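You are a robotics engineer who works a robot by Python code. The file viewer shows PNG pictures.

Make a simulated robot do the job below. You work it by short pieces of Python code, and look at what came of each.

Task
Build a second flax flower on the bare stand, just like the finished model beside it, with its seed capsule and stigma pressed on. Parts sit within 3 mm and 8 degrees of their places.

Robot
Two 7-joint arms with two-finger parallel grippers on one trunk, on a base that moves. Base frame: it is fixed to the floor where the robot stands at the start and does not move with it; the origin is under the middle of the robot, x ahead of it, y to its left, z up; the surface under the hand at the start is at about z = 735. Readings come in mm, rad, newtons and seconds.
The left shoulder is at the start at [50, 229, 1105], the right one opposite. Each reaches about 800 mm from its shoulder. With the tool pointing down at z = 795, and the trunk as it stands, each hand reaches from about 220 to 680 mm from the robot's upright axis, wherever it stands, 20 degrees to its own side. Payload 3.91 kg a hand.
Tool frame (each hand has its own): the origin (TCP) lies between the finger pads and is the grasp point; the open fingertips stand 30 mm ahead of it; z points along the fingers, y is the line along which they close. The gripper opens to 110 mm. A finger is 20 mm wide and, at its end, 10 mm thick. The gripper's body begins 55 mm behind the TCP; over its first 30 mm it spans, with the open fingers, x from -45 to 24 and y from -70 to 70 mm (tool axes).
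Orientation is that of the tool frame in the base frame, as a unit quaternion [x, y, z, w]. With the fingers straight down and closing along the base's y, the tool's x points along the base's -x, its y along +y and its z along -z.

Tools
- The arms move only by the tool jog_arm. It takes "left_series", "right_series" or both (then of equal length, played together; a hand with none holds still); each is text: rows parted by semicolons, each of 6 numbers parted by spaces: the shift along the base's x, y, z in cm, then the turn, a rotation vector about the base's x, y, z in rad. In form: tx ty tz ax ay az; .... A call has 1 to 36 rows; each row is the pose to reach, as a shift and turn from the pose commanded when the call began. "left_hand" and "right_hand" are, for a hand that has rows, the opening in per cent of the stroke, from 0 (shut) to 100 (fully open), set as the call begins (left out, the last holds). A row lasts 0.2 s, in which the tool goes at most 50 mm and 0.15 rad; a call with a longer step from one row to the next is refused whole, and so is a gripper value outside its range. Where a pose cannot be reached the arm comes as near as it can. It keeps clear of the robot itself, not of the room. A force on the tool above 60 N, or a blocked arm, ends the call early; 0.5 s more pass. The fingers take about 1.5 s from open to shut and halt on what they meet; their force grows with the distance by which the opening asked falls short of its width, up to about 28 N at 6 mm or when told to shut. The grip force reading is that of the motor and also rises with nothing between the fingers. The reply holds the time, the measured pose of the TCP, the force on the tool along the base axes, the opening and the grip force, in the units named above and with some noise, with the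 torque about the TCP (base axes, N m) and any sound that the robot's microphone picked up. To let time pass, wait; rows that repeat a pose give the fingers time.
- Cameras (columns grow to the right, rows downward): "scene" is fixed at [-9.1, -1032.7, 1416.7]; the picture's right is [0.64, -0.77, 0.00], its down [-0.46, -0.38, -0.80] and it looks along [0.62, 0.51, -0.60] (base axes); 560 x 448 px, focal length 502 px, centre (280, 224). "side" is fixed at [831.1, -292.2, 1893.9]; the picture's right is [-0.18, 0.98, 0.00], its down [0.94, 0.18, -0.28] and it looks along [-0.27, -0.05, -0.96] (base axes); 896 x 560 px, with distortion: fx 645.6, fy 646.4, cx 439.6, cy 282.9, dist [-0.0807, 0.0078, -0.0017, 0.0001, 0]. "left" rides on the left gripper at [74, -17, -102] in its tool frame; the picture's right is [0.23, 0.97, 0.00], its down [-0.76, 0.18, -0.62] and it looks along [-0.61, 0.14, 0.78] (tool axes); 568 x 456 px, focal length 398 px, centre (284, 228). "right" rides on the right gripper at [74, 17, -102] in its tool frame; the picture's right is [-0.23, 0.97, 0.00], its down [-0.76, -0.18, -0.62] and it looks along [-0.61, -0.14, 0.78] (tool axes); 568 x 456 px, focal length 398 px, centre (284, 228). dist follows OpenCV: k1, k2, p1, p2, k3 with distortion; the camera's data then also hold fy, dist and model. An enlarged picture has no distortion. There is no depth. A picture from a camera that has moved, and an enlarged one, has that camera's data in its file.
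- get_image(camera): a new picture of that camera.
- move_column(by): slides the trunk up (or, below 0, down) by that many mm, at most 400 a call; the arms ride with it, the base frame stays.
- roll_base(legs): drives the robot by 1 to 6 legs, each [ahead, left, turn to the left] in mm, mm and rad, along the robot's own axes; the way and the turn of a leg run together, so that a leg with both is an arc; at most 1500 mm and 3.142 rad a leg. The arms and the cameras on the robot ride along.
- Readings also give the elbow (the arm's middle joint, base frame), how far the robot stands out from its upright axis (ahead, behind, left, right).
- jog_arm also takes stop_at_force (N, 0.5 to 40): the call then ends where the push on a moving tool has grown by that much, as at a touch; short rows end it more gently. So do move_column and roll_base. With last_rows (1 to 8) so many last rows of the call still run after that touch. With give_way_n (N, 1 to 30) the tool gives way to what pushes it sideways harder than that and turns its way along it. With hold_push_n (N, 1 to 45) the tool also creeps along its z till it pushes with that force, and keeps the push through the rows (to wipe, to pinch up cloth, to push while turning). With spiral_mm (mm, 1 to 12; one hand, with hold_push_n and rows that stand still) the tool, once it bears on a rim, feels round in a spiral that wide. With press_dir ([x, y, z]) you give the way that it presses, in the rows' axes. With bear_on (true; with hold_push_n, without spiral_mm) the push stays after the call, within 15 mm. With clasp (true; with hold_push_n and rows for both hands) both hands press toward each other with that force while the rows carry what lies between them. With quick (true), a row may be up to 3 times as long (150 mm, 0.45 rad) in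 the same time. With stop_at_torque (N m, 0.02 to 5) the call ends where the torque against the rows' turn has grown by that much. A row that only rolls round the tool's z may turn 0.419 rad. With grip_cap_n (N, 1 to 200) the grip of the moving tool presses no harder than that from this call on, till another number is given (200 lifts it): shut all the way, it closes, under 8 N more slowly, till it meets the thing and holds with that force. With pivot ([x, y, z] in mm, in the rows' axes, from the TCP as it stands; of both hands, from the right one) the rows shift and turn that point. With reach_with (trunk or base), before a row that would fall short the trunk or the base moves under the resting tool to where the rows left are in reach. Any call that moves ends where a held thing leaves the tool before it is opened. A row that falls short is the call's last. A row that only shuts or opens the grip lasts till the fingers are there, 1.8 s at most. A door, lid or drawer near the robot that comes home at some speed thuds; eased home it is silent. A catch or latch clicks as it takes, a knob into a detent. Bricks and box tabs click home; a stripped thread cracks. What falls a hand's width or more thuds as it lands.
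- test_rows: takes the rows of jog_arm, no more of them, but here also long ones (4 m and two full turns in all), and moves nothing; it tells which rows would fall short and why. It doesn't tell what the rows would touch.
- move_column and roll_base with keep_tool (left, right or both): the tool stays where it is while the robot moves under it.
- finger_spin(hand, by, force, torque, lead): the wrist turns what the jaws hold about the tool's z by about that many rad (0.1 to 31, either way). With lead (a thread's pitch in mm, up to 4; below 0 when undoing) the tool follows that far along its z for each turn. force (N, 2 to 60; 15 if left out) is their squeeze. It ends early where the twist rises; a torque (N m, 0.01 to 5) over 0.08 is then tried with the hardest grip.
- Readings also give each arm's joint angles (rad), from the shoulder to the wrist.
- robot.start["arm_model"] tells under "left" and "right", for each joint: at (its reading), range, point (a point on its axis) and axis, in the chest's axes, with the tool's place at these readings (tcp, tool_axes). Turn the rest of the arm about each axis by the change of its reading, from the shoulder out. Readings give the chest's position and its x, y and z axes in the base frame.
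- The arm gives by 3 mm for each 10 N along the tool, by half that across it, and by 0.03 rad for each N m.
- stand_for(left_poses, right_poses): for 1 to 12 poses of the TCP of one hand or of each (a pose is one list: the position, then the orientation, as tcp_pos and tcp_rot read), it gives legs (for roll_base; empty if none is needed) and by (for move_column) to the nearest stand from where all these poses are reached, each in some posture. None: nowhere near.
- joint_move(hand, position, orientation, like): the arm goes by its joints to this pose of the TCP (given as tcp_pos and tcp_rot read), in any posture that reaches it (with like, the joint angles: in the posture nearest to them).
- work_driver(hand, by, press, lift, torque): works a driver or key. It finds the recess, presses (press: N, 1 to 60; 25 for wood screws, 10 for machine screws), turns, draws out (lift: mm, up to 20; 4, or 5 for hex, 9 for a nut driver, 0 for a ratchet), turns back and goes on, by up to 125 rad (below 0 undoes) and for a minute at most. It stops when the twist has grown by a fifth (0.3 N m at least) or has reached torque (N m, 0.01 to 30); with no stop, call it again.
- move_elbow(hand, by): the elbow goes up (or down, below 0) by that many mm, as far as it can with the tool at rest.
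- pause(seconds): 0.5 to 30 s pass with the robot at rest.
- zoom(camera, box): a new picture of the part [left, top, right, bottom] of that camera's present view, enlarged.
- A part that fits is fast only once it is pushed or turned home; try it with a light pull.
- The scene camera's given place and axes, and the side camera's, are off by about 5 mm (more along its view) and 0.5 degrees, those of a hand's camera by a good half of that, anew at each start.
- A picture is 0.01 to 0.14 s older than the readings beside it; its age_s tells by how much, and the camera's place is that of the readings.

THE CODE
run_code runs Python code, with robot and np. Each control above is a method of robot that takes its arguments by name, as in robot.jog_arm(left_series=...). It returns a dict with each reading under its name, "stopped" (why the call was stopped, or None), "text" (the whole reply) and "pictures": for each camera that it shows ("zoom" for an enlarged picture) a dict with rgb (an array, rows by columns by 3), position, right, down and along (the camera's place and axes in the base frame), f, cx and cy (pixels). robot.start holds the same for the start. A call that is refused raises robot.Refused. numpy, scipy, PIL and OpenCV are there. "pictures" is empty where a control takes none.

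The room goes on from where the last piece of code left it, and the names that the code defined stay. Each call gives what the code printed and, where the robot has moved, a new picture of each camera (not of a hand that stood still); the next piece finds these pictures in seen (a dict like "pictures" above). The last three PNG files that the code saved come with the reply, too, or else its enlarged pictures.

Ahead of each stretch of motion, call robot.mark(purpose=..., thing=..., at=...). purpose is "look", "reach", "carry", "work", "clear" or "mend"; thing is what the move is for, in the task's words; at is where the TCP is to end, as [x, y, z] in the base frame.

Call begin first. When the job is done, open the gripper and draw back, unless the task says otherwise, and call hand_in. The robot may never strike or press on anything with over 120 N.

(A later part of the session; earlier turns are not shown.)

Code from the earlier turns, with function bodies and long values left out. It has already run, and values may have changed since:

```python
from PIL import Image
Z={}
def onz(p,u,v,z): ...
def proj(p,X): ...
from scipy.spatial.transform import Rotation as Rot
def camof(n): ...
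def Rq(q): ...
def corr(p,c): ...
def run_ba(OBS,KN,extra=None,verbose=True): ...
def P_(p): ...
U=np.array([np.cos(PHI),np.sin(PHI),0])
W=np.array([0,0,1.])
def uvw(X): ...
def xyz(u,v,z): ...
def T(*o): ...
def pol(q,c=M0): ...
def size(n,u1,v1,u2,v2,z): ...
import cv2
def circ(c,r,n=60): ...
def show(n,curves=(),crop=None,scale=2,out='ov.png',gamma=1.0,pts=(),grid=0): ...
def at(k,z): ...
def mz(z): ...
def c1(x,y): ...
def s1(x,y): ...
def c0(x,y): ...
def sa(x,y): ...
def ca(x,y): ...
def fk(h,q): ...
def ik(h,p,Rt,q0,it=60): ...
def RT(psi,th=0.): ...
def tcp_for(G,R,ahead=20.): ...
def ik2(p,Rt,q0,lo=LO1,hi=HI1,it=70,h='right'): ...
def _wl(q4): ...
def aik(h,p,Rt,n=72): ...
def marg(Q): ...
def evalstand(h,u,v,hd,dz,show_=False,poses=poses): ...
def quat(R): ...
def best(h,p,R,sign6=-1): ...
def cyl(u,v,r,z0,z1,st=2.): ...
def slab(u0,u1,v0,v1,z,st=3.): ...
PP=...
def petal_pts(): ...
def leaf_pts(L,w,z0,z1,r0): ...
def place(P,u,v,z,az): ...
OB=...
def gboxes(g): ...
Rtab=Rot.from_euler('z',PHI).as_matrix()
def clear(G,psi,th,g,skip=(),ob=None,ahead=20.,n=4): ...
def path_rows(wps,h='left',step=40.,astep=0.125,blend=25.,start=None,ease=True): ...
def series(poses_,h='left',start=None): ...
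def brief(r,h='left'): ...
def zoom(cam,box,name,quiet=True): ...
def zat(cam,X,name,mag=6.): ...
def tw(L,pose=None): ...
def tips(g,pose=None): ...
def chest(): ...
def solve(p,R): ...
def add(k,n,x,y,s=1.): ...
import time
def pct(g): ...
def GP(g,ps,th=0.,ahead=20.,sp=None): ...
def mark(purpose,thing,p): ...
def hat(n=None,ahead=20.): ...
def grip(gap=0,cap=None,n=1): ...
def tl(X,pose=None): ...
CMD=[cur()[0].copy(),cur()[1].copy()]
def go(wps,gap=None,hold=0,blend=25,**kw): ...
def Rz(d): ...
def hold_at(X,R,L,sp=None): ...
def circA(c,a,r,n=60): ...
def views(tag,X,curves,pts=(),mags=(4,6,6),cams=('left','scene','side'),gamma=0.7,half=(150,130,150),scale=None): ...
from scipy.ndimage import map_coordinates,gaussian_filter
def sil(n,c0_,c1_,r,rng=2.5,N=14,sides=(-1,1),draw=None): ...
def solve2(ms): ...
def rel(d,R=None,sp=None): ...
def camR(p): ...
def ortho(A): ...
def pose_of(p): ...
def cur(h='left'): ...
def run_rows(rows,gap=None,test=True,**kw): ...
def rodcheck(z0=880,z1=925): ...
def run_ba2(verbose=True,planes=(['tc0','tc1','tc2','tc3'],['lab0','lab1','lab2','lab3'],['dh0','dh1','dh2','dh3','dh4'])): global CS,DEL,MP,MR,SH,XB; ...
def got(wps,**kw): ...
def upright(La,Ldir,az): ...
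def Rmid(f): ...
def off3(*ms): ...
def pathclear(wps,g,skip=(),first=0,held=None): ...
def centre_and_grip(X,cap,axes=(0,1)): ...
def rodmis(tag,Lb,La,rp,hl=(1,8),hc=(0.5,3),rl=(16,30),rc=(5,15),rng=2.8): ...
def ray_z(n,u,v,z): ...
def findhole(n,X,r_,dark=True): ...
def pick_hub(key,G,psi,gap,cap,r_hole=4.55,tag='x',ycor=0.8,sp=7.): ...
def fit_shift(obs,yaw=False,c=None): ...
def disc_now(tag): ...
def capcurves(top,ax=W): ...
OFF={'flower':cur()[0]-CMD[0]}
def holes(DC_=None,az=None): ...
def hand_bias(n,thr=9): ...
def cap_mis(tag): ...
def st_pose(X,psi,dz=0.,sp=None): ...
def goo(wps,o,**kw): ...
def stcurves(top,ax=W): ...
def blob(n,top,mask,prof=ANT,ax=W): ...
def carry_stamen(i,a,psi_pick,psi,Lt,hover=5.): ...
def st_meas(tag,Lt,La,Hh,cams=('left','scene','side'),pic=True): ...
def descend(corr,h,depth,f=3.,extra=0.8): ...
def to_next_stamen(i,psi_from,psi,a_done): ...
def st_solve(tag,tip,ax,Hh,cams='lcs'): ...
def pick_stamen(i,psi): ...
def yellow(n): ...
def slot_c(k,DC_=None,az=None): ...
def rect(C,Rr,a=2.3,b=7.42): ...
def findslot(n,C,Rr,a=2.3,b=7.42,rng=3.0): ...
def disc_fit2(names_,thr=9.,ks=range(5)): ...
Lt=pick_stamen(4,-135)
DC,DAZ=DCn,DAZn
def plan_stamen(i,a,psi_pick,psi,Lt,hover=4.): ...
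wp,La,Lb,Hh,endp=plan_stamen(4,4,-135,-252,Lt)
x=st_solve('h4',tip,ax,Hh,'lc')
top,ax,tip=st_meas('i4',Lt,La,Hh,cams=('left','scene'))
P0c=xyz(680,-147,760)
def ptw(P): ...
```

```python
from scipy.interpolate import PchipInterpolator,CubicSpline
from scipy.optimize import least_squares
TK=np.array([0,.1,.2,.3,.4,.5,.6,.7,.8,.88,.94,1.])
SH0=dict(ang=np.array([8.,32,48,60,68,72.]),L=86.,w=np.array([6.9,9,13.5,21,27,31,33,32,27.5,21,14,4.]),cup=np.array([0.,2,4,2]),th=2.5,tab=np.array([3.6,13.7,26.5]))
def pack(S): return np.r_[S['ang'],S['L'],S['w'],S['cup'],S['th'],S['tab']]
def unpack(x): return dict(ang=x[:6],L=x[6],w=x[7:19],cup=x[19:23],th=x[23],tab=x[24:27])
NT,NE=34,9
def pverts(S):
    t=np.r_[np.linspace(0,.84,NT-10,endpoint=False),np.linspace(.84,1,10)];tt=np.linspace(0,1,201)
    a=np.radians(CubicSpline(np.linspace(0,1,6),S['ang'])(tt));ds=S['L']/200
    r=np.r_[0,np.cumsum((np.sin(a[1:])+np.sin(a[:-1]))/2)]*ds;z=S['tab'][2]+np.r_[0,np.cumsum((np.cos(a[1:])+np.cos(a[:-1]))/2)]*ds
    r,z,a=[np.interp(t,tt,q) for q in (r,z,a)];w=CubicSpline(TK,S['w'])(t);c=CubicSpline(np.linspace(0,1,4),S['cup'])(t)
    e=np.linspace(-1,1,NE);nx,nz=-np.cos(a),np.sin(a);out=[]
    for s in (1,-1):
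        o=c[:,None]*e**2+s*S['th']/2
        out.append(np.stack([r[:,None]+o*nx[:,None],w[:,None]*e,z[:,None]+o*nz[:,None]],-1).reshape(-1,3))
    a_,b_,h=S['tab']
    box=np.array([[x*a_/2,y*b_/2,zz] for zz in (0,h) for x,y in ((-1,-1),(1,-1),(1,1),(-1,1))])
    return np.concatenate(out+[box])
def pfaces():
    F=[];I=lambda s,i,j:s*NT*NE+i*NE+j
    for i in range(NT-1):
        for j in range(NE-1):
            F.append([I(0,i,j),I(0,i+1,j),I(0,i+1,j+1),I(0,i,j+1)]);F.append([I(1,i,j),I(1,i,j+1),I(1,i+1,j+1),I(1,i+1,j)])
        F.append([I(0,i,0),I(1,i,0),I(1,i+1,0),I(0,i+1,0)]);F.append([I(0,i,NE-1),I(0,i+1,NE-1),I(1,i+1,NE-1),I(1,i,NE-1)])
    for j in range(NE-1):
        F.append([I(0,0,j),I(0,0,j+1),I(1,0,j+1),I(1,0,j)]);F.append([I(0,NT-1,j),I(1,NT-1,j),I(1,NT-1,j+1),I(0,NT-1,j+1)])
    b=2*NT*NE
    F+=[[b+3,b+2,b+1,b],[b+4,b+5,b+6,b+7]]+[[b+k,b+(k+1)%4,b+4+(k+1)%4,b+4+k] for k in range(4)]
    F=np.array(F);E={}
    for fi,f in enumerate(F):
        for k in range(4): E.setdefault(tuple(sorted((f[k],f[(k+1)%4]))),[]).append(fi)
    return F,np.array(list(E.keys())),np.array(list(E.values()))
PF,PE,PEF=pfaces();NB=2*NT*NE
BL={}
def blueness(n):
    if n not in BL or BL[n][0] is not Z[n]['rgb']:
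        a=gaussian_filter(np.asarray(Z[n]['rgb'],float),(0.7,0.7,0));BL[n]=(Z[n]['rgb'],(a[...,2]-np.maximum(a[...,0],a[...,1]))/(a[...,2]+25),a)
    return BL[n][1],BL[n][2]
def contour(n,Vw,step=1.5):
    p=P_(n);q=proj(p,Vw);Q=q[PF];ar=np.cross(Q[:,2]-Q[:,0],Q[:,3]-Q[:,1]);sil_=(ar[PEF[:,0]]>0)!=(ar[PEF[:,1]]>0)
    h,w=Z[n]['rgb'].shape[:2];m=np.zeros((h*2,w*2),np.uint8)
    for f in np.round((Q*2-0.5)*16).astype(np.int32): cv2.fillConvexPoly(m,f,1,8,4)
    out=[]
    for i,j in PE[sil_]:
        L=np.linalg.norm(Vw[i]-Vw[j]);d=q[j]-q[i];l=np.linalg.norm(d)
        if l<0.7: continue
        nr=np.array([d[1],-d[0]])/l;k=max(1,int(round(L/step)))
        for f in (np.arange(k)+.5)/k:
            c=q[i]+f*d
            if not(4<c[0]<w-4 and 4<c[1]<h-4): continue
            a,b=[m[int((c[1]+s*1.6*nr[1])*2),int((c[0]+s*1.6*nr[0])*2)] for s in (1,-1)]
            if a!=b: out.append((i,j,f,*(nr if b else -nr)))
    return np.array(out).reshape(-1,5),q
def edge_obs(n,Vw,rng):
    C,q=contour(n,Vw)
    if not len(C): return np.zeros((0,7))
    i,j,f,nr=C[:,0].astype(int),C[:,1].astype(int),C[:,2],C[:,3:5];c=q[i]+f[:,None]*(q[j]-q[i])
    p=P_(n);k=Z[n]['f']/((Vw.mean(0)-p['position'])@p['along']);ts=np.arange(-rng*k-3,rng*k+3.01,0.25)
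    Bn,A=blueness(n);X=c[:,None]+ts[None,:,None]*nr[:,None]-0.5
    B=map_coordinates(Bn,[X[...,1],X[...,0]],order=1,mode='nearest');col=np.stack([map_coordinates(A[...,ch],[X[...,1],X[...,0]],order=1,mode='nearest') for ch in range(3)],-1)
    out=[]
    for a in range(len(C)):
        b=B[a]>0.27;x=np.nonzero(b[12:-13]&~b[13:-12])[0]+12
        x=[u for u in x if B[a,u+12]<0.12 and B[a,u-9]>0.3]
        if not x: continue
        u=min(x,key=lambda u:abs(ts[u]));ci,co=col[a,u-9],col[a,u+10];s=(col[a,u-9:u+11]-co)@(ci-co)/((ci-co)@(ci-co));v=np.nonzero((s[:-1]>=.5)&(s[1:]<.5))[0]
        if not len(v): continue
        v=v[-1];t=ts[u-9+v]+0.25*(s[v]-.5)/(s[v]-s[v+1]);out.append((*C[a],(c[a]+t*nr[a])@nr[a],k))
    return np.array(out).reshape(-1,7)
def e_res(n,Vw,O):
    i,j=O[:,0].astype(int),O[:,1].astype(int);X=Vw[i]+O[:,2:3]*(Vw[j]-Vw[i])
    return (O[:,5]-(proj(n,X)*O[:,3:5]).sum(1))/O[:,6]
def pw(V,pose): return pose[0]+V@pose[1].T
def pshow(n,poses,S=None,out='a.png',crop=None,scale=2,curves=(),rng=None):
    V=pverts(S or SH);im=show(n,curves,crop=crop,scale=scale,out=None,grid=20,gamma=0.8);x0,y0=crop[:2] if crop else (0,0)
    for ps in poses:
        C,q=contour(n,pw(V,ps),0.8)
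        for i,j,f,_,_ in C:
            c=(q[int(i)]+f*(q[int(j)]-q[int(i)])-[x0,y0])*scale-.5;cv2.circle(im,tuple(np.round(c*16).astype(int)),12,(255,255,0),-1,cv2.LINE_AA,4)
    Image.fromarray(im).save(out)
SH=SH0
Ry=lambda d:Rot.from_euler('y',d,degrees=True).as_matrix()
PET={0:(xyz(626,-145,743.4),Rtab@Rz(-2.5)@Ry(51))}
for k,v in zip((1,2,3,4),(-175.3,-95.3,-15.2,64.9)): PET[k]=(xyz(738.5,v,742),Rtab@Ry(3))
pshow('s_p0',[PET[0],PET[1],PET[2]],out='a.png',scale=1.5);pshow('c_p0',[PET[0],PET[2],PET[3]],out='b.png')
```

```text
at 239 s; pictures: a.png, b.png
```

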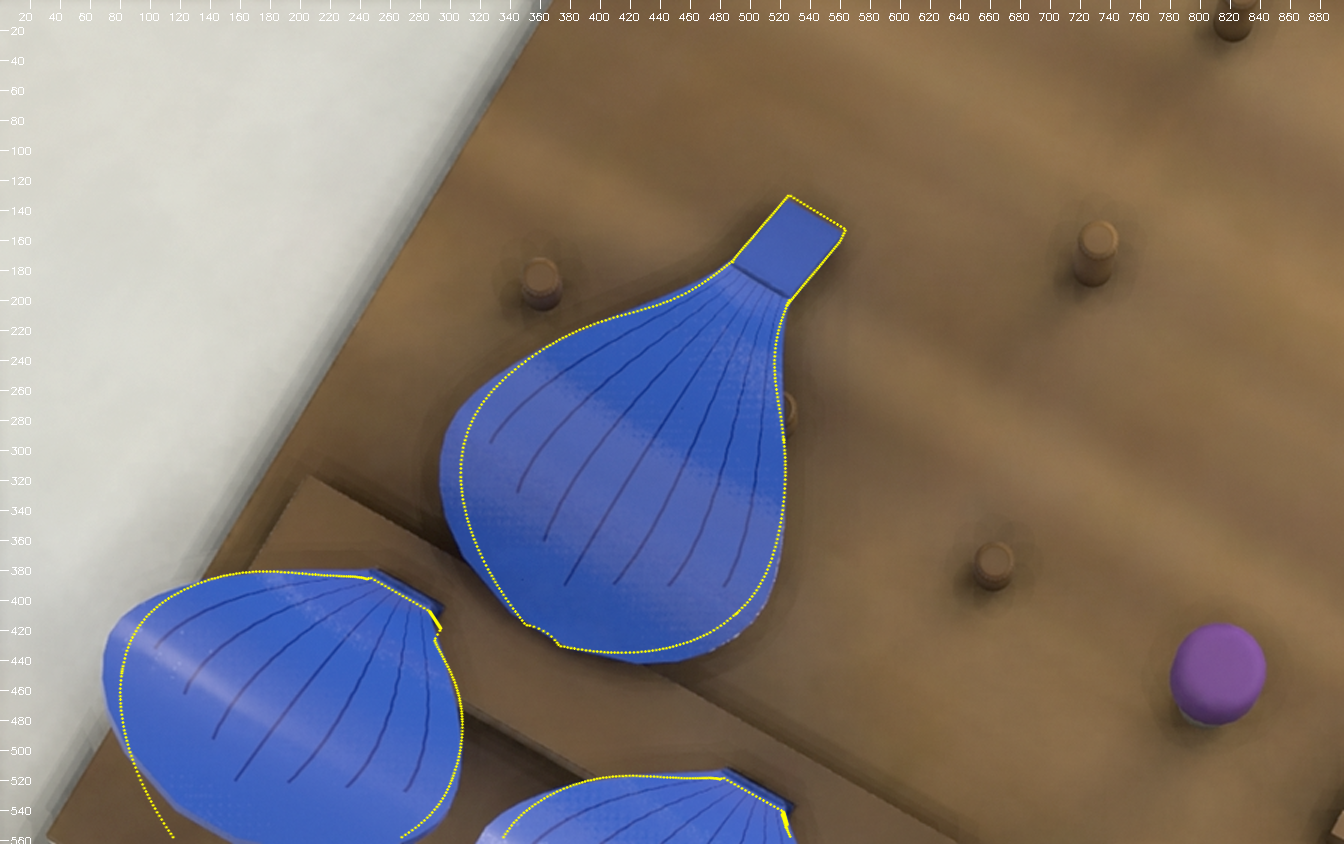

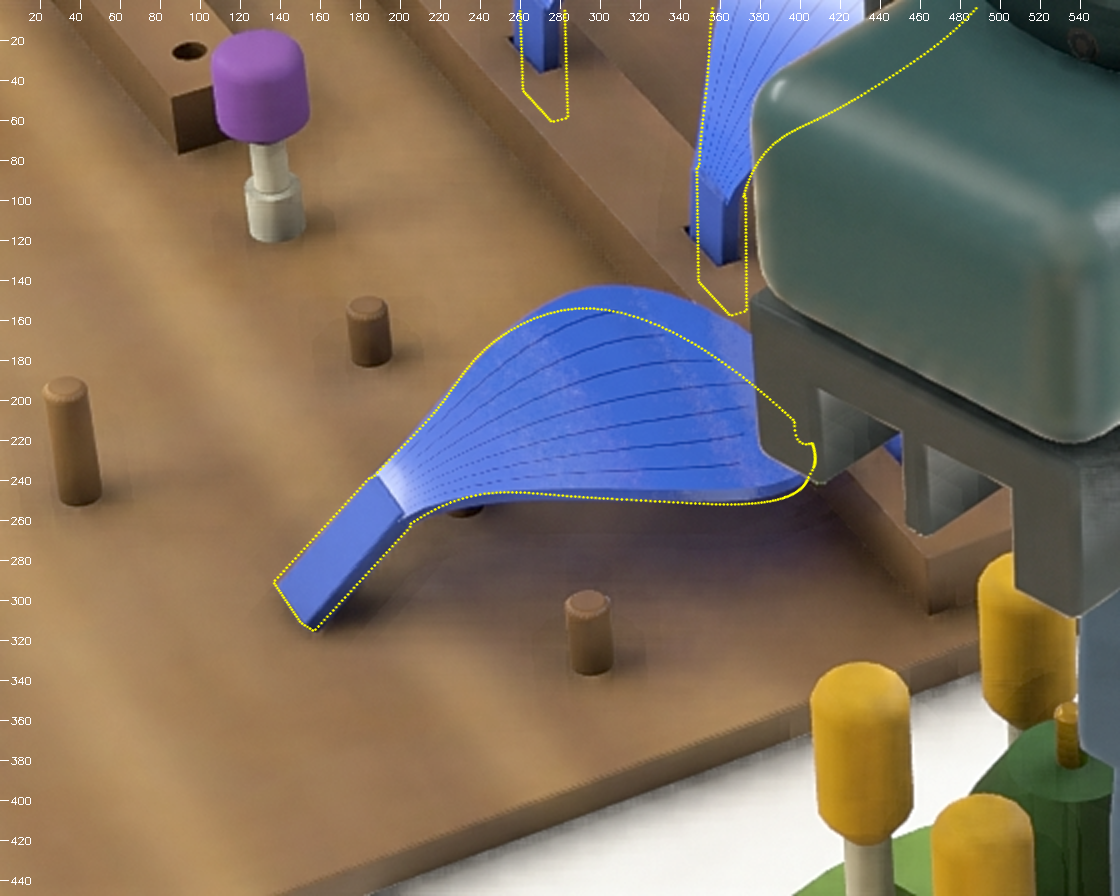

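```python
MC=xyz(705.6,-761,911.4)
zat('side',xyz(765,-40,800),'s_r1',5);zat('side',xyz(730,-150,790),'s_r0',6);zat('scene',xyz(760,10,790),'c_r1',6)
zat('side',MC+45*W,'s_mf',4.5);zat('scene',MC+45*W,'c_mf',2.8)
def mpose(az,C=None,lean=2.5): 
    Rr=Rtab@Rz(az);return ((MC if C is None else C)+36.7*Rr[:,0]-14*W,Rr@Ry(lean))
V=pverts(SH);best=[]
for az in np.arange(0,72,3.):
    sc=0
    for n in ('s_mf','c_mf'):
        Bn,_=blueness(n);q=np.concatenate([proj(n,pw(V[:NT*NE],mpose(az+72*k))) for k in range(5)]);sc+=(map_coordinates(Bn,[q[:,1],q[:,0]],order=0,mode='nearest')>.27).mean()
    best.append((round(sc,3),az))
print(sorted(best)[-3:]);MAZ=max(best)[1]
for k in range(5): PET[10+k]=mpose(MAZ+72*k)
pshow('s_mf',[PET[10+k] for k in range(5)],out='a.png',scale=1);pshow('c_mf',[PET[10+k] for k in range(5)],out='b.png',scale=1.5)
ims=[cv2.resize(np.asarray(Z[n]['rgb']),(400,320)) for n in ('c_p1','c_tray','c_tray2','c_b','c_r1','s_r1','r_pet','l_a','s_p1')]
Image.fromarray(np.vstack([np.hstack(ims[i*3:i*3+3]) for i in range(3)])).save('c.png')
```

```text
[(np.float64(1.212), np.float64(21.0)), (np.float64(1.214), np.float64(15.0)), (np.float64(1.285), np.float64(18.0))]
at 239 s; pictures: a.png, b.png, c.png
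```

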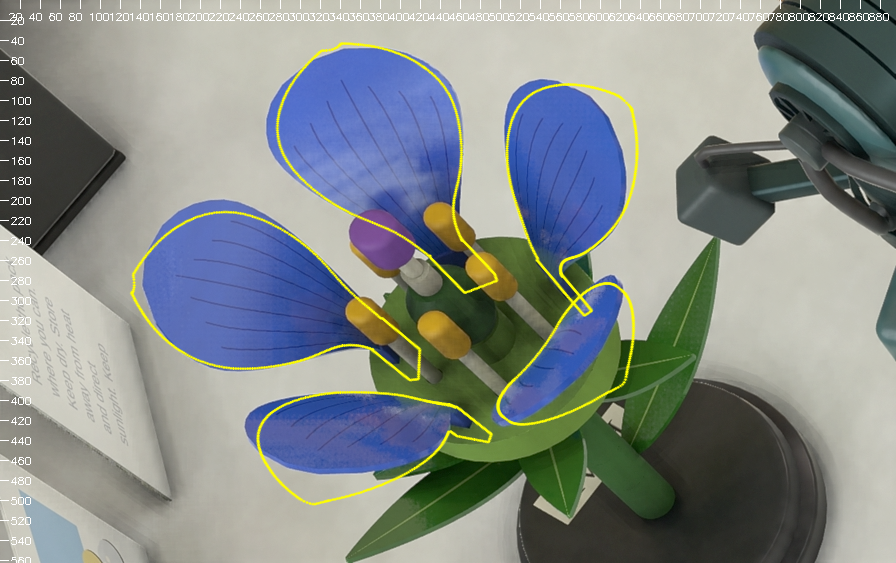

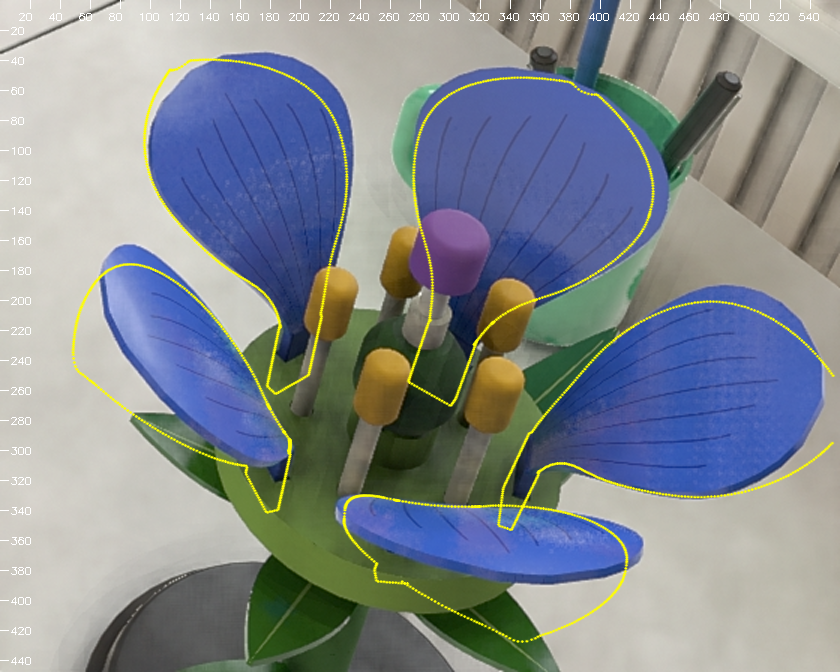

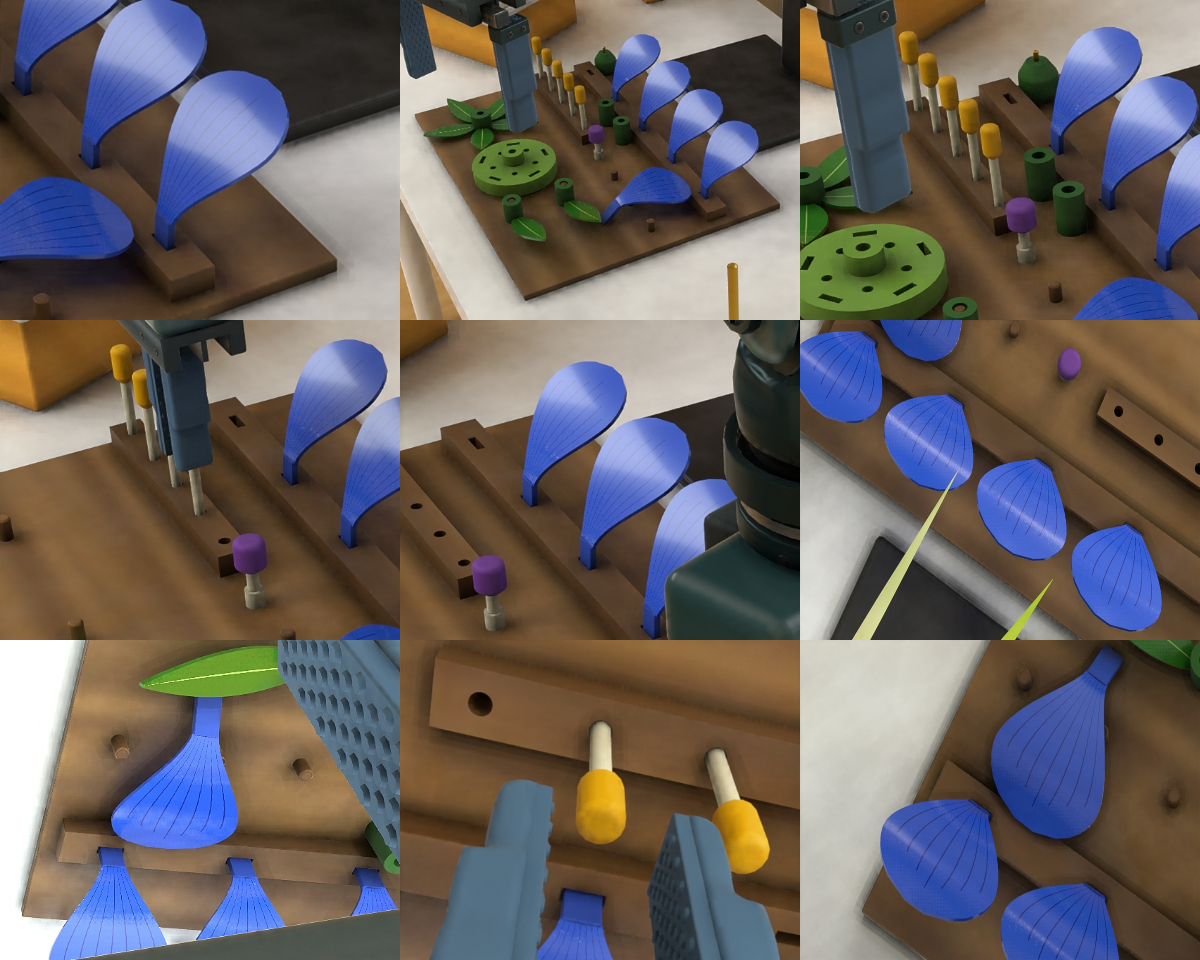

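```python
for k in range(5): PET[10+k]=mpose(MAZ+72*k,lean=-2)
PAIRS=[(0,n) for n in ('s_p0','c_p0','c_p1','s_r0')]+[(1,'c_p1'),(1,'s_r0'),(2,'c_p1'),(2,'s_r0'),(2,'s_r1'),(3,'s_r1'),(3,'c_r1'),(4,'s_r1'),(4,'c_r1'),(4,'c_b')]+[(10+k,n) for k in range(5) for n in ('s_mf','c_mf')]
def upd(pose,x,c=np.array([20.,0,45])):
    C=pose[0]+pose[1]@c;R=pose[1]@Rot.from_rotvec(np.radians(x[3:6])).as_matrix();return (C+x[:3]-R@c,R)
def joint(rng,fs=0.4):
    global SH
    V=pverts(SH);keys=sorted({k for k,_ in PAIRS});O={(k,n):edge_obs(n,pw(V,PET[k]),rng) for k,n in PAIRS};x0=pack(SH);ns=len(x0)
    sig=np.r_[[6]*6,4,[2]*12,[3]*4,0.7,[.3,.3,1.]]
    def res(x):
        V=pverts(unpack(x0+x[:ns]));o=[]
        for k,n in PAIRS:
            if len(O[k,n]): o.append(e_res(n,pw(V,upd(PET[k],x[ns+6*keys.index(k):][:6])),O[k,n]))
        return np.concatenate(o+[0.3*x[:ns]/sig,0.1*x[ns:]])
    s=least_squares(res,np.zeros(ns+6*len(keys)),loss='cauchy',f_scale=fs,max_nfev=12);x=s.x
    SH=unpack(x0+x[:ns])
    for k in keys: PET[k]=upd(PET[k],x[ns+6*keys.index(k):][:6])
    r=s.fun[:-len(x)];print(rng,len(r),'median |res| %.2f'%np.median(np.abs(r)),'p90 %.2f'%np.percentile(np.abs(r),90))
t0=time.time()
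for rng,fs in ((8,2.),(6,1.2),(4,.6),(2,.3),(1.5,.2)): joint(rng,fs)
print(time.time()-t0,{k:np.round(v,1) for k,v in SH.items()})
def pinfo(ps): return uvw(ps[0]),Rot.from_matrix(Rtab.T@ps[1]).as_euler('ZYX',degrees=True).round(1)
for k in PET: print(k,*pinfo(PET[k]))
pshow('s_r0',[PET[0],PET[1],PET[2]],out='a.png',scale=1.3);pshow('c_mf',[PET[10+k] for k in range(5)],out='b.png',scale=2);pshow('c_p1',[PET[0],PET[1],PET[2]],out='c.png',scale=2)
```

```text
8 3694 median |res| 0.20 p90 0.76
6 3602 median |res| 0.13 p90 0.40
4 3494 median |res| 0.12 p90 0.35
2 3483 median |res| 0.10 p90 0.31
1.5 3464 median |res| 0.09 p90 0.31
49.621309995651245 {'ang': array([24.9, 32.2, 39. , 47.2, 58. , 70.5]), 'L': np.float64(82.8), 'w': array([ 7.7, 11.2, 16.3, 21.9, 27.3, 31.9, 35.2, 36. , 32.9, 27.6, 20.1,  5.9]), 'cup': array([-0.5,  0.8,  0. ,  0.2]), 'th': np.float64(2.2), 'tab': array([ 3.6, 13.5, 28.6])}
Traceback (most recent call last):
  File "code109", line 22, in <module>
    for k in PET: print(k,*pinfo(PET[k]))
                           ~~~~~^^^^^^^^
  File "code109", line 21, in pinfo
    def pinfo(ps): return uvw(ps[0]),Rot.from_matrix(Rtab.T@ps[1]).as_euler('ZYX',degrees=True).round(1)
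                          ~~~^^^^^^^
  File "code11", line 13, in uvw
    def uvw(X): X=np.asarray(X,float);return np.array([X@U,X@V,X[2]]).round(1)
                                                           ~^~
ValueError: matmul: Input operand 1 has a mismatch in its core dimension 0, with gufunc signature (n?,k),(k,m?)->(n?,m?) (size 620 is different from 3)
at 239 s; pictures: none, as the robot has not moved
```

```python
V=Rtab[:,1].copy();print(U,V,W,uvw(DC),uvw(xyz(1,2,3)))
for k in PET: print(k,*pinfo(PET[k]))
pshow('s_r0',[PET[0],PET[1],PET[2]],out='a.png',scale=1.3);pshow('c_mf',[PET[10+k] for k in range(5)],out='b.png',scale=2);pshow('c_p1',[PET[0],PET[1],PET[2]],out='c.png',scale=2)
PV=pverts(SH);mid=(PV[:NT*NE]+PV[NT*NE:NB]).reshape(NT,NE,3)/2
print(mid[::2,-1].round(1))
```

```text
[ 0.94469037 -0.32796356  0.        ] [0.32796356 0.94469037 0.        ] [0. 0. 1.] [ 601.2 -485.6  911.3] [1. 2. 3.]
0 [ 626.7 -145.1  742.6] [-1.6 48.9  0.8]
1 [ 735.6 -175.7  742.1] [0.1 5.2 0.3]
2 [735.8 -95.5 742.1] [-0.1  5.1  0.2]
3 [736.2 -15.3 742.2] [0.  4.9 0.5]
4 [736.4  64.5 742. ] [-0.   4.8  0.2]
10 [ 742.6 -749.9  896.4] [17.3 -0.8 -0.3]
11 [ 707.5 -723.7  896.5] [90.3 -0.1 -0.4]
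12 [ 670.3 -749.7  896.6] [161.1  -0.2   0.4]
13 [ 683.9 -790.4  896.6] [-126.2    0.1   -0.3]
14 [ 727.2 -791.5  896.9] [-54.1   0.2  -0.2]
[[ 0.4  7.7 28.4]
 [ 2.5 10.  33.8]
 [ 4.9 13.1 39.1]
 [ 7.8 16.8 44.2]
 [10.9 20.8 49.1]
 [14.4 24.7 53.8]
 [18.1 28.3 58.3]
 [22.1 31.5 62.6]
 [26.2 34.1 66.6]
 [30.6 35.8 70.4]
 [35.2 36.  74. ]
 [39.9 34.2 77.3]
 [44.9 30.6 80.3]
 [47.4 28.  81.7]
 [50.  24.3 83.1]
 [52.7 19.  84.4]
 [55.4 11.1 85.6]]
at 239 s; pictures: a.png, b.png, c.png
```

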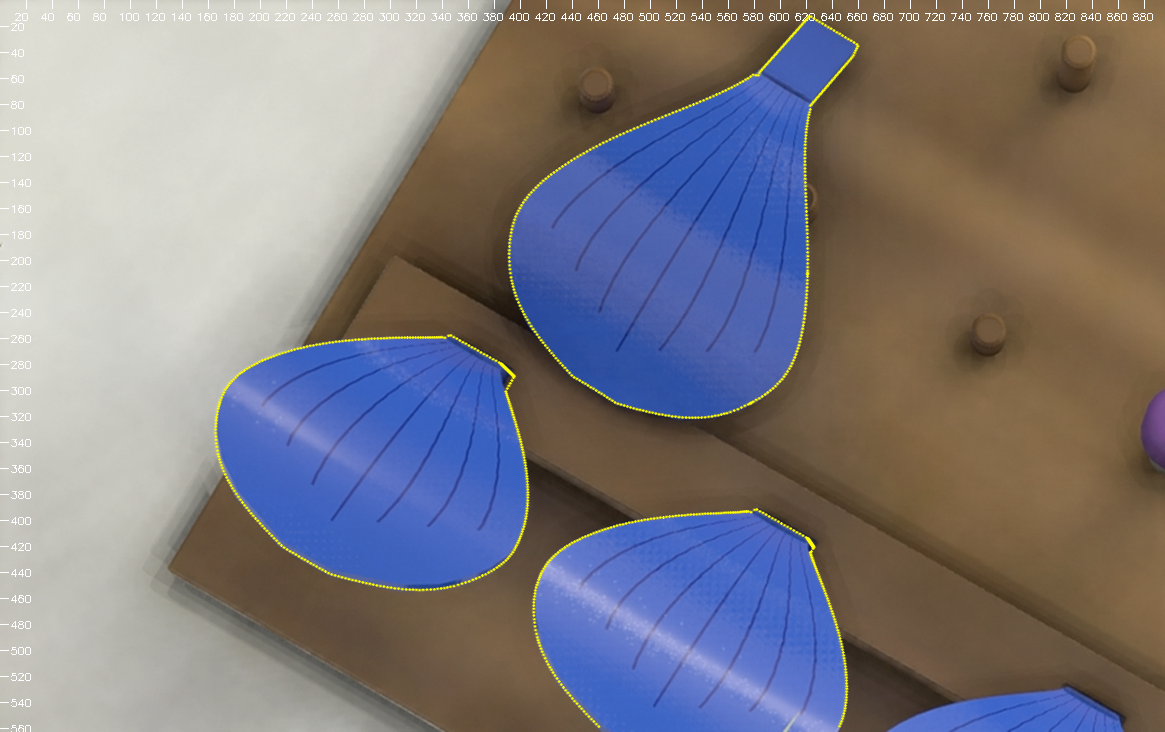

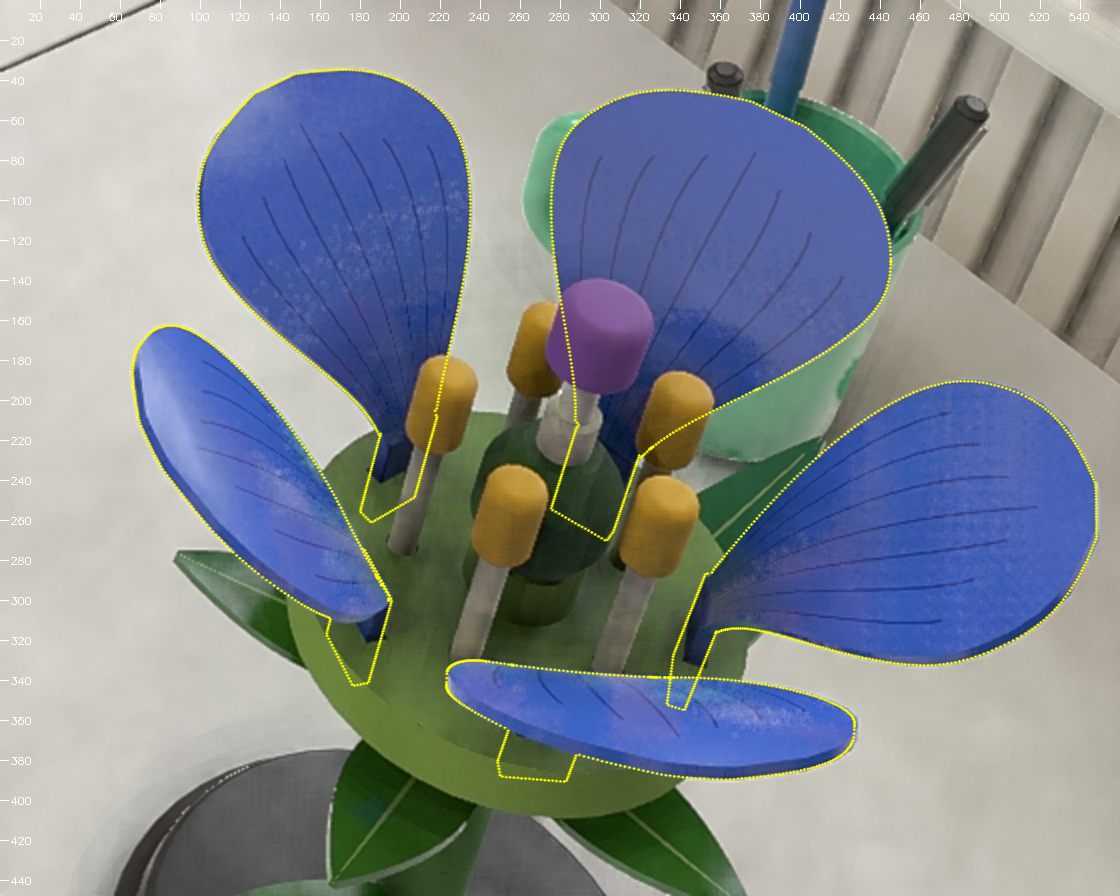

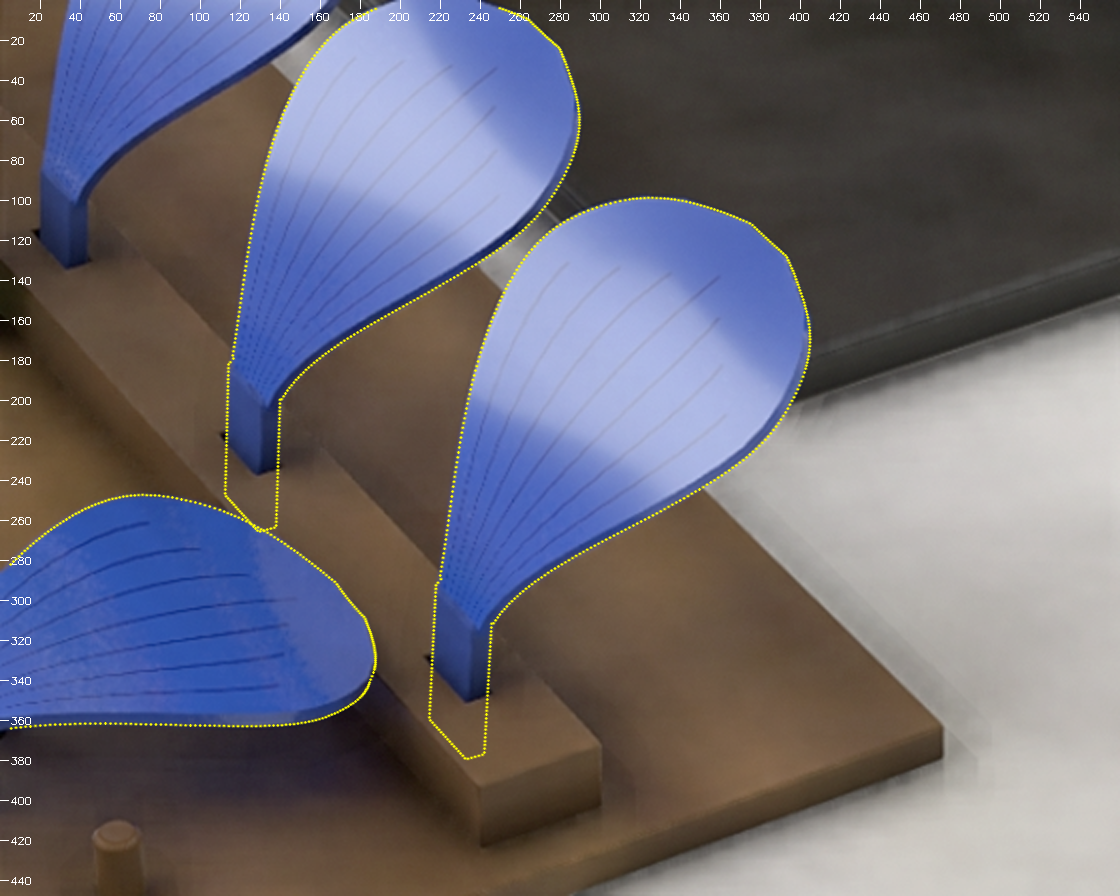

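```python
GPT=np.array([33.,0,72.3])   # middle of the widest line, petal frame
def pcloud(ps):
    bx=np.array([[x,y,z] for x in (-1.8,1.8) for y in np.linspace(-6.8,6.8,5) for z in np.linspace(0,28.6,10)])
    G=PV[:NB].reshape(2,NT,NE,3);G=np.concatenate([G,(G[:,:,1:]+G[:,:,:-1])/2],2).reshape(-1,3)
    return pw(np.concatenate([G,bx]),ps)@Rtab
for k in range(5): OB['P%d'%k]=pcloud(PET[k])
h=uvw(holes()[4]);OB['fst4']=cyl(h[0],h[1],6,912,967.5)
G0=uvw(pw(GPT,PET[0]));print(G0,OB['rack'].min(0),OB['rack'].max(0))
for th in (-10,-15,-20,-25,-30):
    print(th,clear(G0,-1.6,th,84,('P0',),ahead=21.))
def seat(k,h=0.,lean=0.):
    C,Rr=slot_c(k);return (C+(h-14.8)*W,Rr@Ry(lean))
for k in range(5):
  for th in (29,34):
    ps=seat(k);az=DAZ+36+72*k;az=az-360 if az>60 else az
    R=RT(az,th);p=pw(GPT,ps)-21*R[:,2]
    print(k,round(az),th,clear(uvw(pw(GPT,ps)),az,th,80,(),ahead=21.,n=3),robot.stand_for(left_poses=[list(p)+list(Rot.from_matrix(R).as_quat())])['text'][:110])
```

```text
[ 702.8 -148.2  765.3] [ 724.4 -205.2  755.1] [748.4 174.8 755.1]
-10 [(11.6, 'rack', 'tip'), (12.9, 'tray', 'tip'), (20.5, 'pegs', 'tip'), (20.9, 'P2', 'fing')]
-15 [(12.1, 'rack', 'tip'), (12.2, 'tray', 'tip'), (16.8, 'P1', 'motor'), (17.0, 'P2', 'motor')]
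-20 [(9.2, 'P1', 'motor'), (9.4, 'P2', 'motor'), (11.7, 'tray', 'tip'), (12.4, 'rack', 'tip')]
-25 [(1.5, 'P1', 'motor'), (1.8, 'P2', 'motor'), (11.2, 'tray', 'tip'), (12.6, 'rack', 'tip')]
-30 [(0.0, 'P1', 'motor'), (0.0, 'P2', 'motor'), (10.7, 'tray', 'tip'), (12.6, 'rack', 'tip')]
0 36 29 [(36.2, 'fst1', 'fing'), (36.6, 'fst0', 'fing'), (53.2, 'fdisc', 'tip')] legs: []
by: 0.0
0 36 34 [(34.7, 'fst1', 'fing'), (35.1, 'fst0', 'fing'), (51.6, 'fst2', 'fing')] legs: []
by: 0.0
1 -252 29 [(36.3, 'fst1', 'fing'), (36.4, 'fst2', 'fing'), (53.3, 'fdisc', 'tip')] legs: []
by: 0.0
1 -252 34 [(34.7, 'fst1', 'fing'), (34.9, 'fst2', 'fing'), (51.7, 'fst3', 'body')] legs: []
by: 0.0
2 -180 29 [(36.4, 'fst2', 'fing'), (37.0, 'fst3', 'fing'), (53.6, 'fdisc', 'tip')] legs: []
by: 0.0
2 -180 34 [(34.8, 'fst2', 'fing'), (35.4, 'fst3', 'fing'), (51.8, 'fst1', 'body')] legs: []
by: 0.0
3 -108 29 [(36.6, 'fst4', 'fing'), (36.8, 'fst3', 'fing'), (53.4, 'fdisc', 'tip')] legs: []
by: 0.0
3 -108 34 [(35.1, 'fst4', 'fing'), (35.2, 'fst3', 'fing'), (51.7, 'fst0', 'body')] legs: []
by: 0.0
4 -36 29 [(36.6, 'fst0', 'fing'), (36.6, 'fst4', 'fing'), (53.2, 'fdisc', 'tip')] legs: []
by: 0.0
4 -36 34 [(35.0, 'fst4', 'fing'), (35.1, 'fst0', 'fing'), (51.7, 'fst1', 'body')] legs: []
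by: 0.0
at 239 s; pictures: scene, side
```

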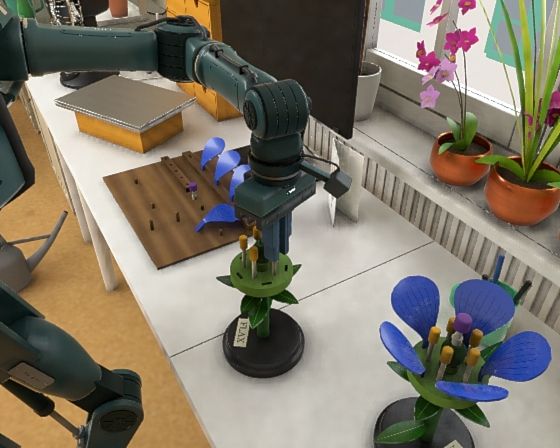

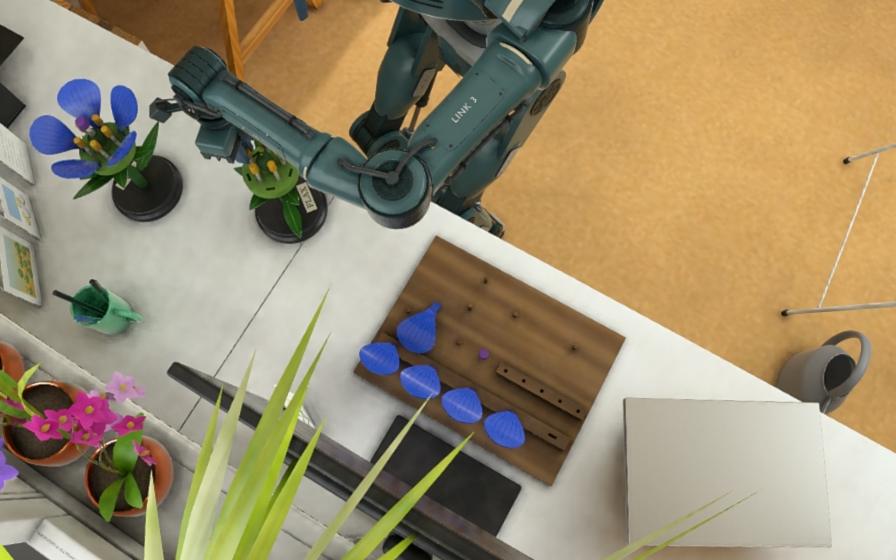

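```python
def fit_pose(ps,names,rngs=((4,.8),(2,.3),(1.2,.2)),sig=(3,3,3,3,3,3),tabw=2.,quiet=False,zmin=None):
    ps0=ps;sig=np.array(sig,float)
    for rng,fs in rngs:
        O={n:edge_obs(n,pw(PV,ps),rng) for n in names}
        if zmin is not None:
            for n in names:
                o=O[n];i,j=o[:,0].astype(int),o[:,1].astype(int);O[n]=o[(PV[i,2]+o[:,2]*(PV[j,2]-PV[i,2]))>zmin]
        def res(x):
            q=upd(ps,x);Vw=pw(PV,q);c=np.array([20.,0,45]);d=np.r_[pw(c,q)-pw(c,ps0),np.degrees(Rot.from_matrix(ps0[1].T@q[1]).as_rotvec())]
            return np.concatenate([e_res(n,Vw,O[n])*np.where(O[n][:,0]>=NB,tabw,1.) for n in names if len(O[n])]+[0.3*d/sig])
        s=least_squares(res,np.zeros(6),loss='cauchy',f_scale=fs,max_nfev=20);ps=upd(ps,s.x)
    if not quiet: print('  fit',{n:(len(O[n]),int((O[n][:,0]>=NB).sum()),round(float(np.median(np.abs(e_res(n,pw(PV,ps),O[n])))),2)) for n in names if len(O[n])},*pinfo(ps))
    return ps
def in_tool(ps,pose=None):
    p,R=pose if pose is not None else cur();return ((ps[0]-p)@R,R.T@ps[1])
def of_tool(Lp,pose=None):
    p,R=pose if pose is not None else cur();return (p+R@Lp[0],R@Lp[1])
def tool_for(ps,Lp,sp=None):
    R=ps[1]@Lp[1].T;w=(ps[0]-R@Lp[0],R);return w if sp is None else w+(sp,)
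def go2(wps,gap=None,hold=0,blend=25,astep=0.143,**kw):
    rows=path_rows(wps,blend=blend,start=CMD,astep=astep);rows+=rows[-1:]*hold
    return run_rows(rows,gap,**kw)
Rg=RT(-1.6,-15);pg=pw(GPT,PET[0])-21*Rg[:,2];ph=pg-35*Rg[:,2]
wpB=[(xyz(630,-440,1030),RT(-172)),(xyz(690,-290,985),RT(-92)),(xyz(712,-175,880),RT(-20,-10)),(ph-OFF['tray'],Rg,25.)]
mark('clear','stamen',CMD[0]+32*W)
r=grip(21)
r=go([rel(34*W,sp=14.)],blend=8)
rows=path_rows(wpB,start=CMD,astep=0.143);print(len(rows),pathclear(wpB,84,('tray',)))
mark('reach','lying petal',pg)
r=go2(wpB,gap=84,hold=1)
```

```text
t 239.8 stopped None tcp [ 610.4 -514.2  982.9] F [-0.9, -0.2, 1.4] gap 21.0 grip 0.0 q [ 1.45  0.2  -1.47  1.52  1.44 -1.64 -2.73]
t 241.1 rows 3  tcp [ 611.1 -512.7 1017.4] F(uvz) [ 0.1 -1.  -0.2] gap 21.0 grip 0.1 q [ 1.5   0.19 -1.43  1.52  1.49 -1.7  -2.73]
   off last row [ 1.7 -1.7  2.6] deg [ 0.28 -0.12  0.27] reading-settled [-2.4 -1.2  1.4]
33 (37, [(22.2, 'fst3', 'tip', 1), (22.6, 'fst0', 'tip', 0), (23.8, 'P2', 'tip', 36), (24.5, 'P0', 'tip', 36), (24.9, 'fst4', 'tip', 5)])
NOT RUN 34 left hand would fall short: row 24 (row 24: joint 7 at its end (1 is at the shoulder); short by 9.0 mm and 3.194 rad; another posture of the arm reaches the last pose; with reach_with the robot looks for a place from which the rows are in reach)
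at 241 s; pictures: scene, left, side
```

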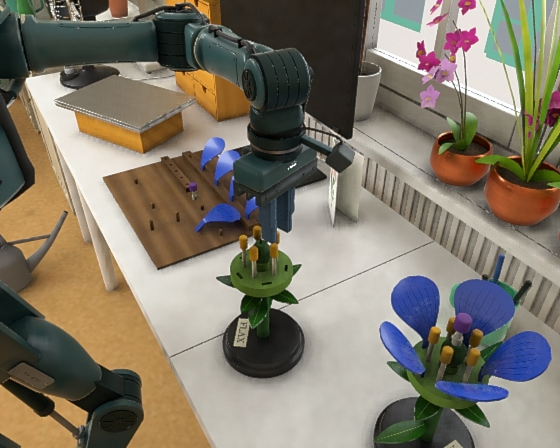

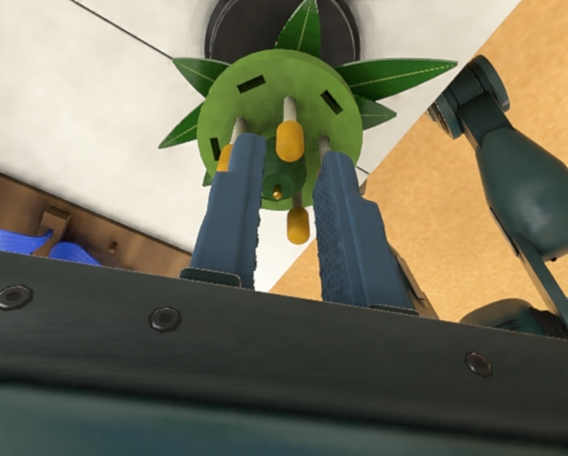

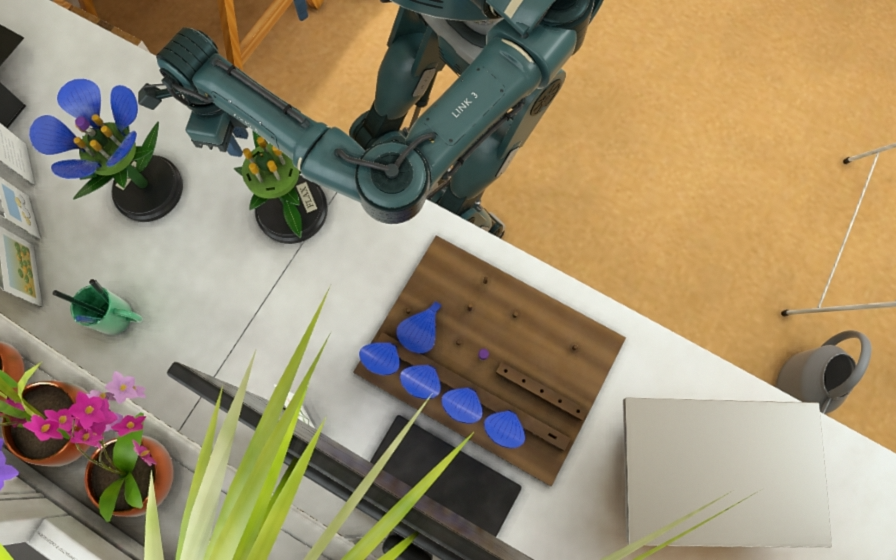

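```python
def series(rows,start=None,h='left'):
    p0,R0=start if start is not None else cur(h);out=[];prev=np.zeros(3)
    for p,R in rows:
        rv=Rot.from_matrix(R@R0.T).as_rotvec();a=np.linalg.norm(rv)
        if a>1e-6:
            alt=rv*(1-2*np.pi/a)
            if np.linalg.norm(alt-prev)<np.linalg.norm(rv-prev): rv=alt
        prev=rv;out.append(' '.join('%.4f'%x for x in np.r_[(p-p0)/10,rv]))
    return '; '.join(out)
rows=path_rows(wpB,start=CMD,astep=0.143);s=series(rows,start=CMD)
A=np.array([[float(x) for x in r_.split()] for r_ in s.split(';')]);print(np.linalg.norm(np.diff(A[:,3:],axis=0),axis=1).round(3),A[-1])
print(robot.test_rows(left_series=s)['text'])
```

```text
[0.133 0.143 0.143 0.135 0.143 0.135 0.142 0.143 0.135 0.142 0.143 0.135 0.143 0.142 0.135 0.143 0.135 0.143 0.143 0.135 0.144 0.144 0.137 0.145 0.145 0.139 0.147 0.141 0.146 0.151 0.146 0.068] [ 21.987   30.8384 -19.6038   0.3793  -0.5612   4.3059]
every row is in reach
at 241 s; pictures: scene, side
```

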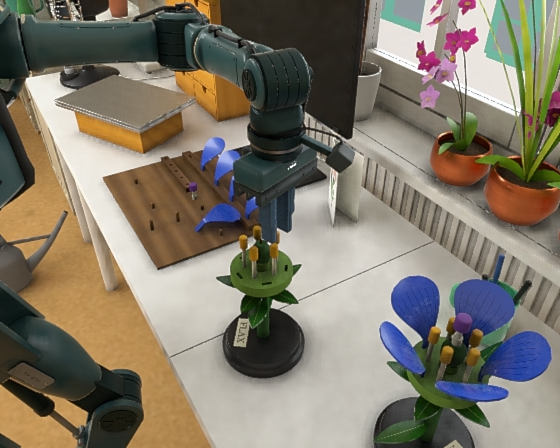

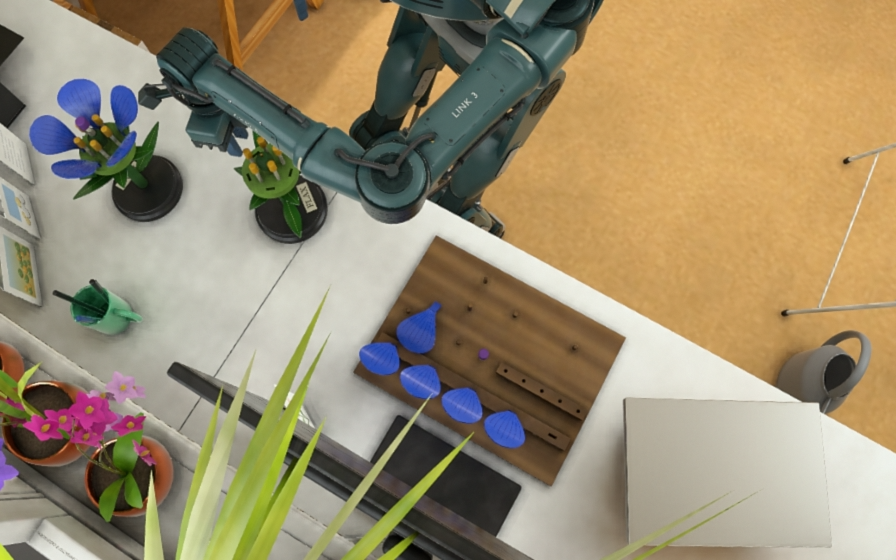

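```python
mark('reach','lying petal',pg)
r=go2(wpB,gap=84,hold=1,astep=0.139)
zat('left',pw(np.array([15.,0,45]),PET[0]),'l_p0',1.6)
psh=fit_pose(PET[0],['l_p0'],sig=(2,2,2,.3,.3,.3))
print('seen - mapped',uvw(pw(GPT,psh)-pw(GPT,PET[0])),'grip point in tool',tl(pw(GPT,psh)).round(1))
pshow('l_p0',[psh],curves=tips(r['left_finger_gap']))
zat('scene',DC+25*W,'c_a',5);zat('side',DC+25*W,'s_a',6)
show('c_a',sum([stcurves(holes()[k]+55.9*W)[:2] for k in range(5)],[]),scale=1.5,out='b.png')
DCn,DAZn=disc_fit2(['c_a','s_a'])
```

```text
t 248.3 rows 35  tcp [ 716.4 -148.   818. ] F(uvz) [-0.8  0.5  0.3] gap 83.7 grip 0.2 q [ 1.    1.01 -1.36  1.43  1.48 -1.45  0.71]
   off last row [ 0.4 -0.4 -0.8] deg [-0.28 -0.17  0.13] reading-settled [ 0.2 -2.3 -0.2]
  fit {'l_p0': (107, 0, 0.04)} [ 626.1 -144.3  743.4] [-2.  48.9  0.3]
seen - mapped [-0.5  0.8  0.8] grip point in tool [ 0.4  0.5 53.9]
   c_a 2 [-0.1 -0.1] 10.4
   c_a 3 [ 0.2 -0.1] 11.3
   c_a 4 [0.3 0. ] 12.0
   s_a 0 [-0.   0.1] 11.1
   s_a 1 [-0.2 -0.1] 11.1
   s_a 3 [ 0.2 -0.2] 9.4
   s_a 4 [0.2 0.1] 11.9
7 disc centre [ 601.3 -485.6  911.4] az 0.53 res 0.16
at 248 s; pictures: scene, left, side, a.png, b.png
```

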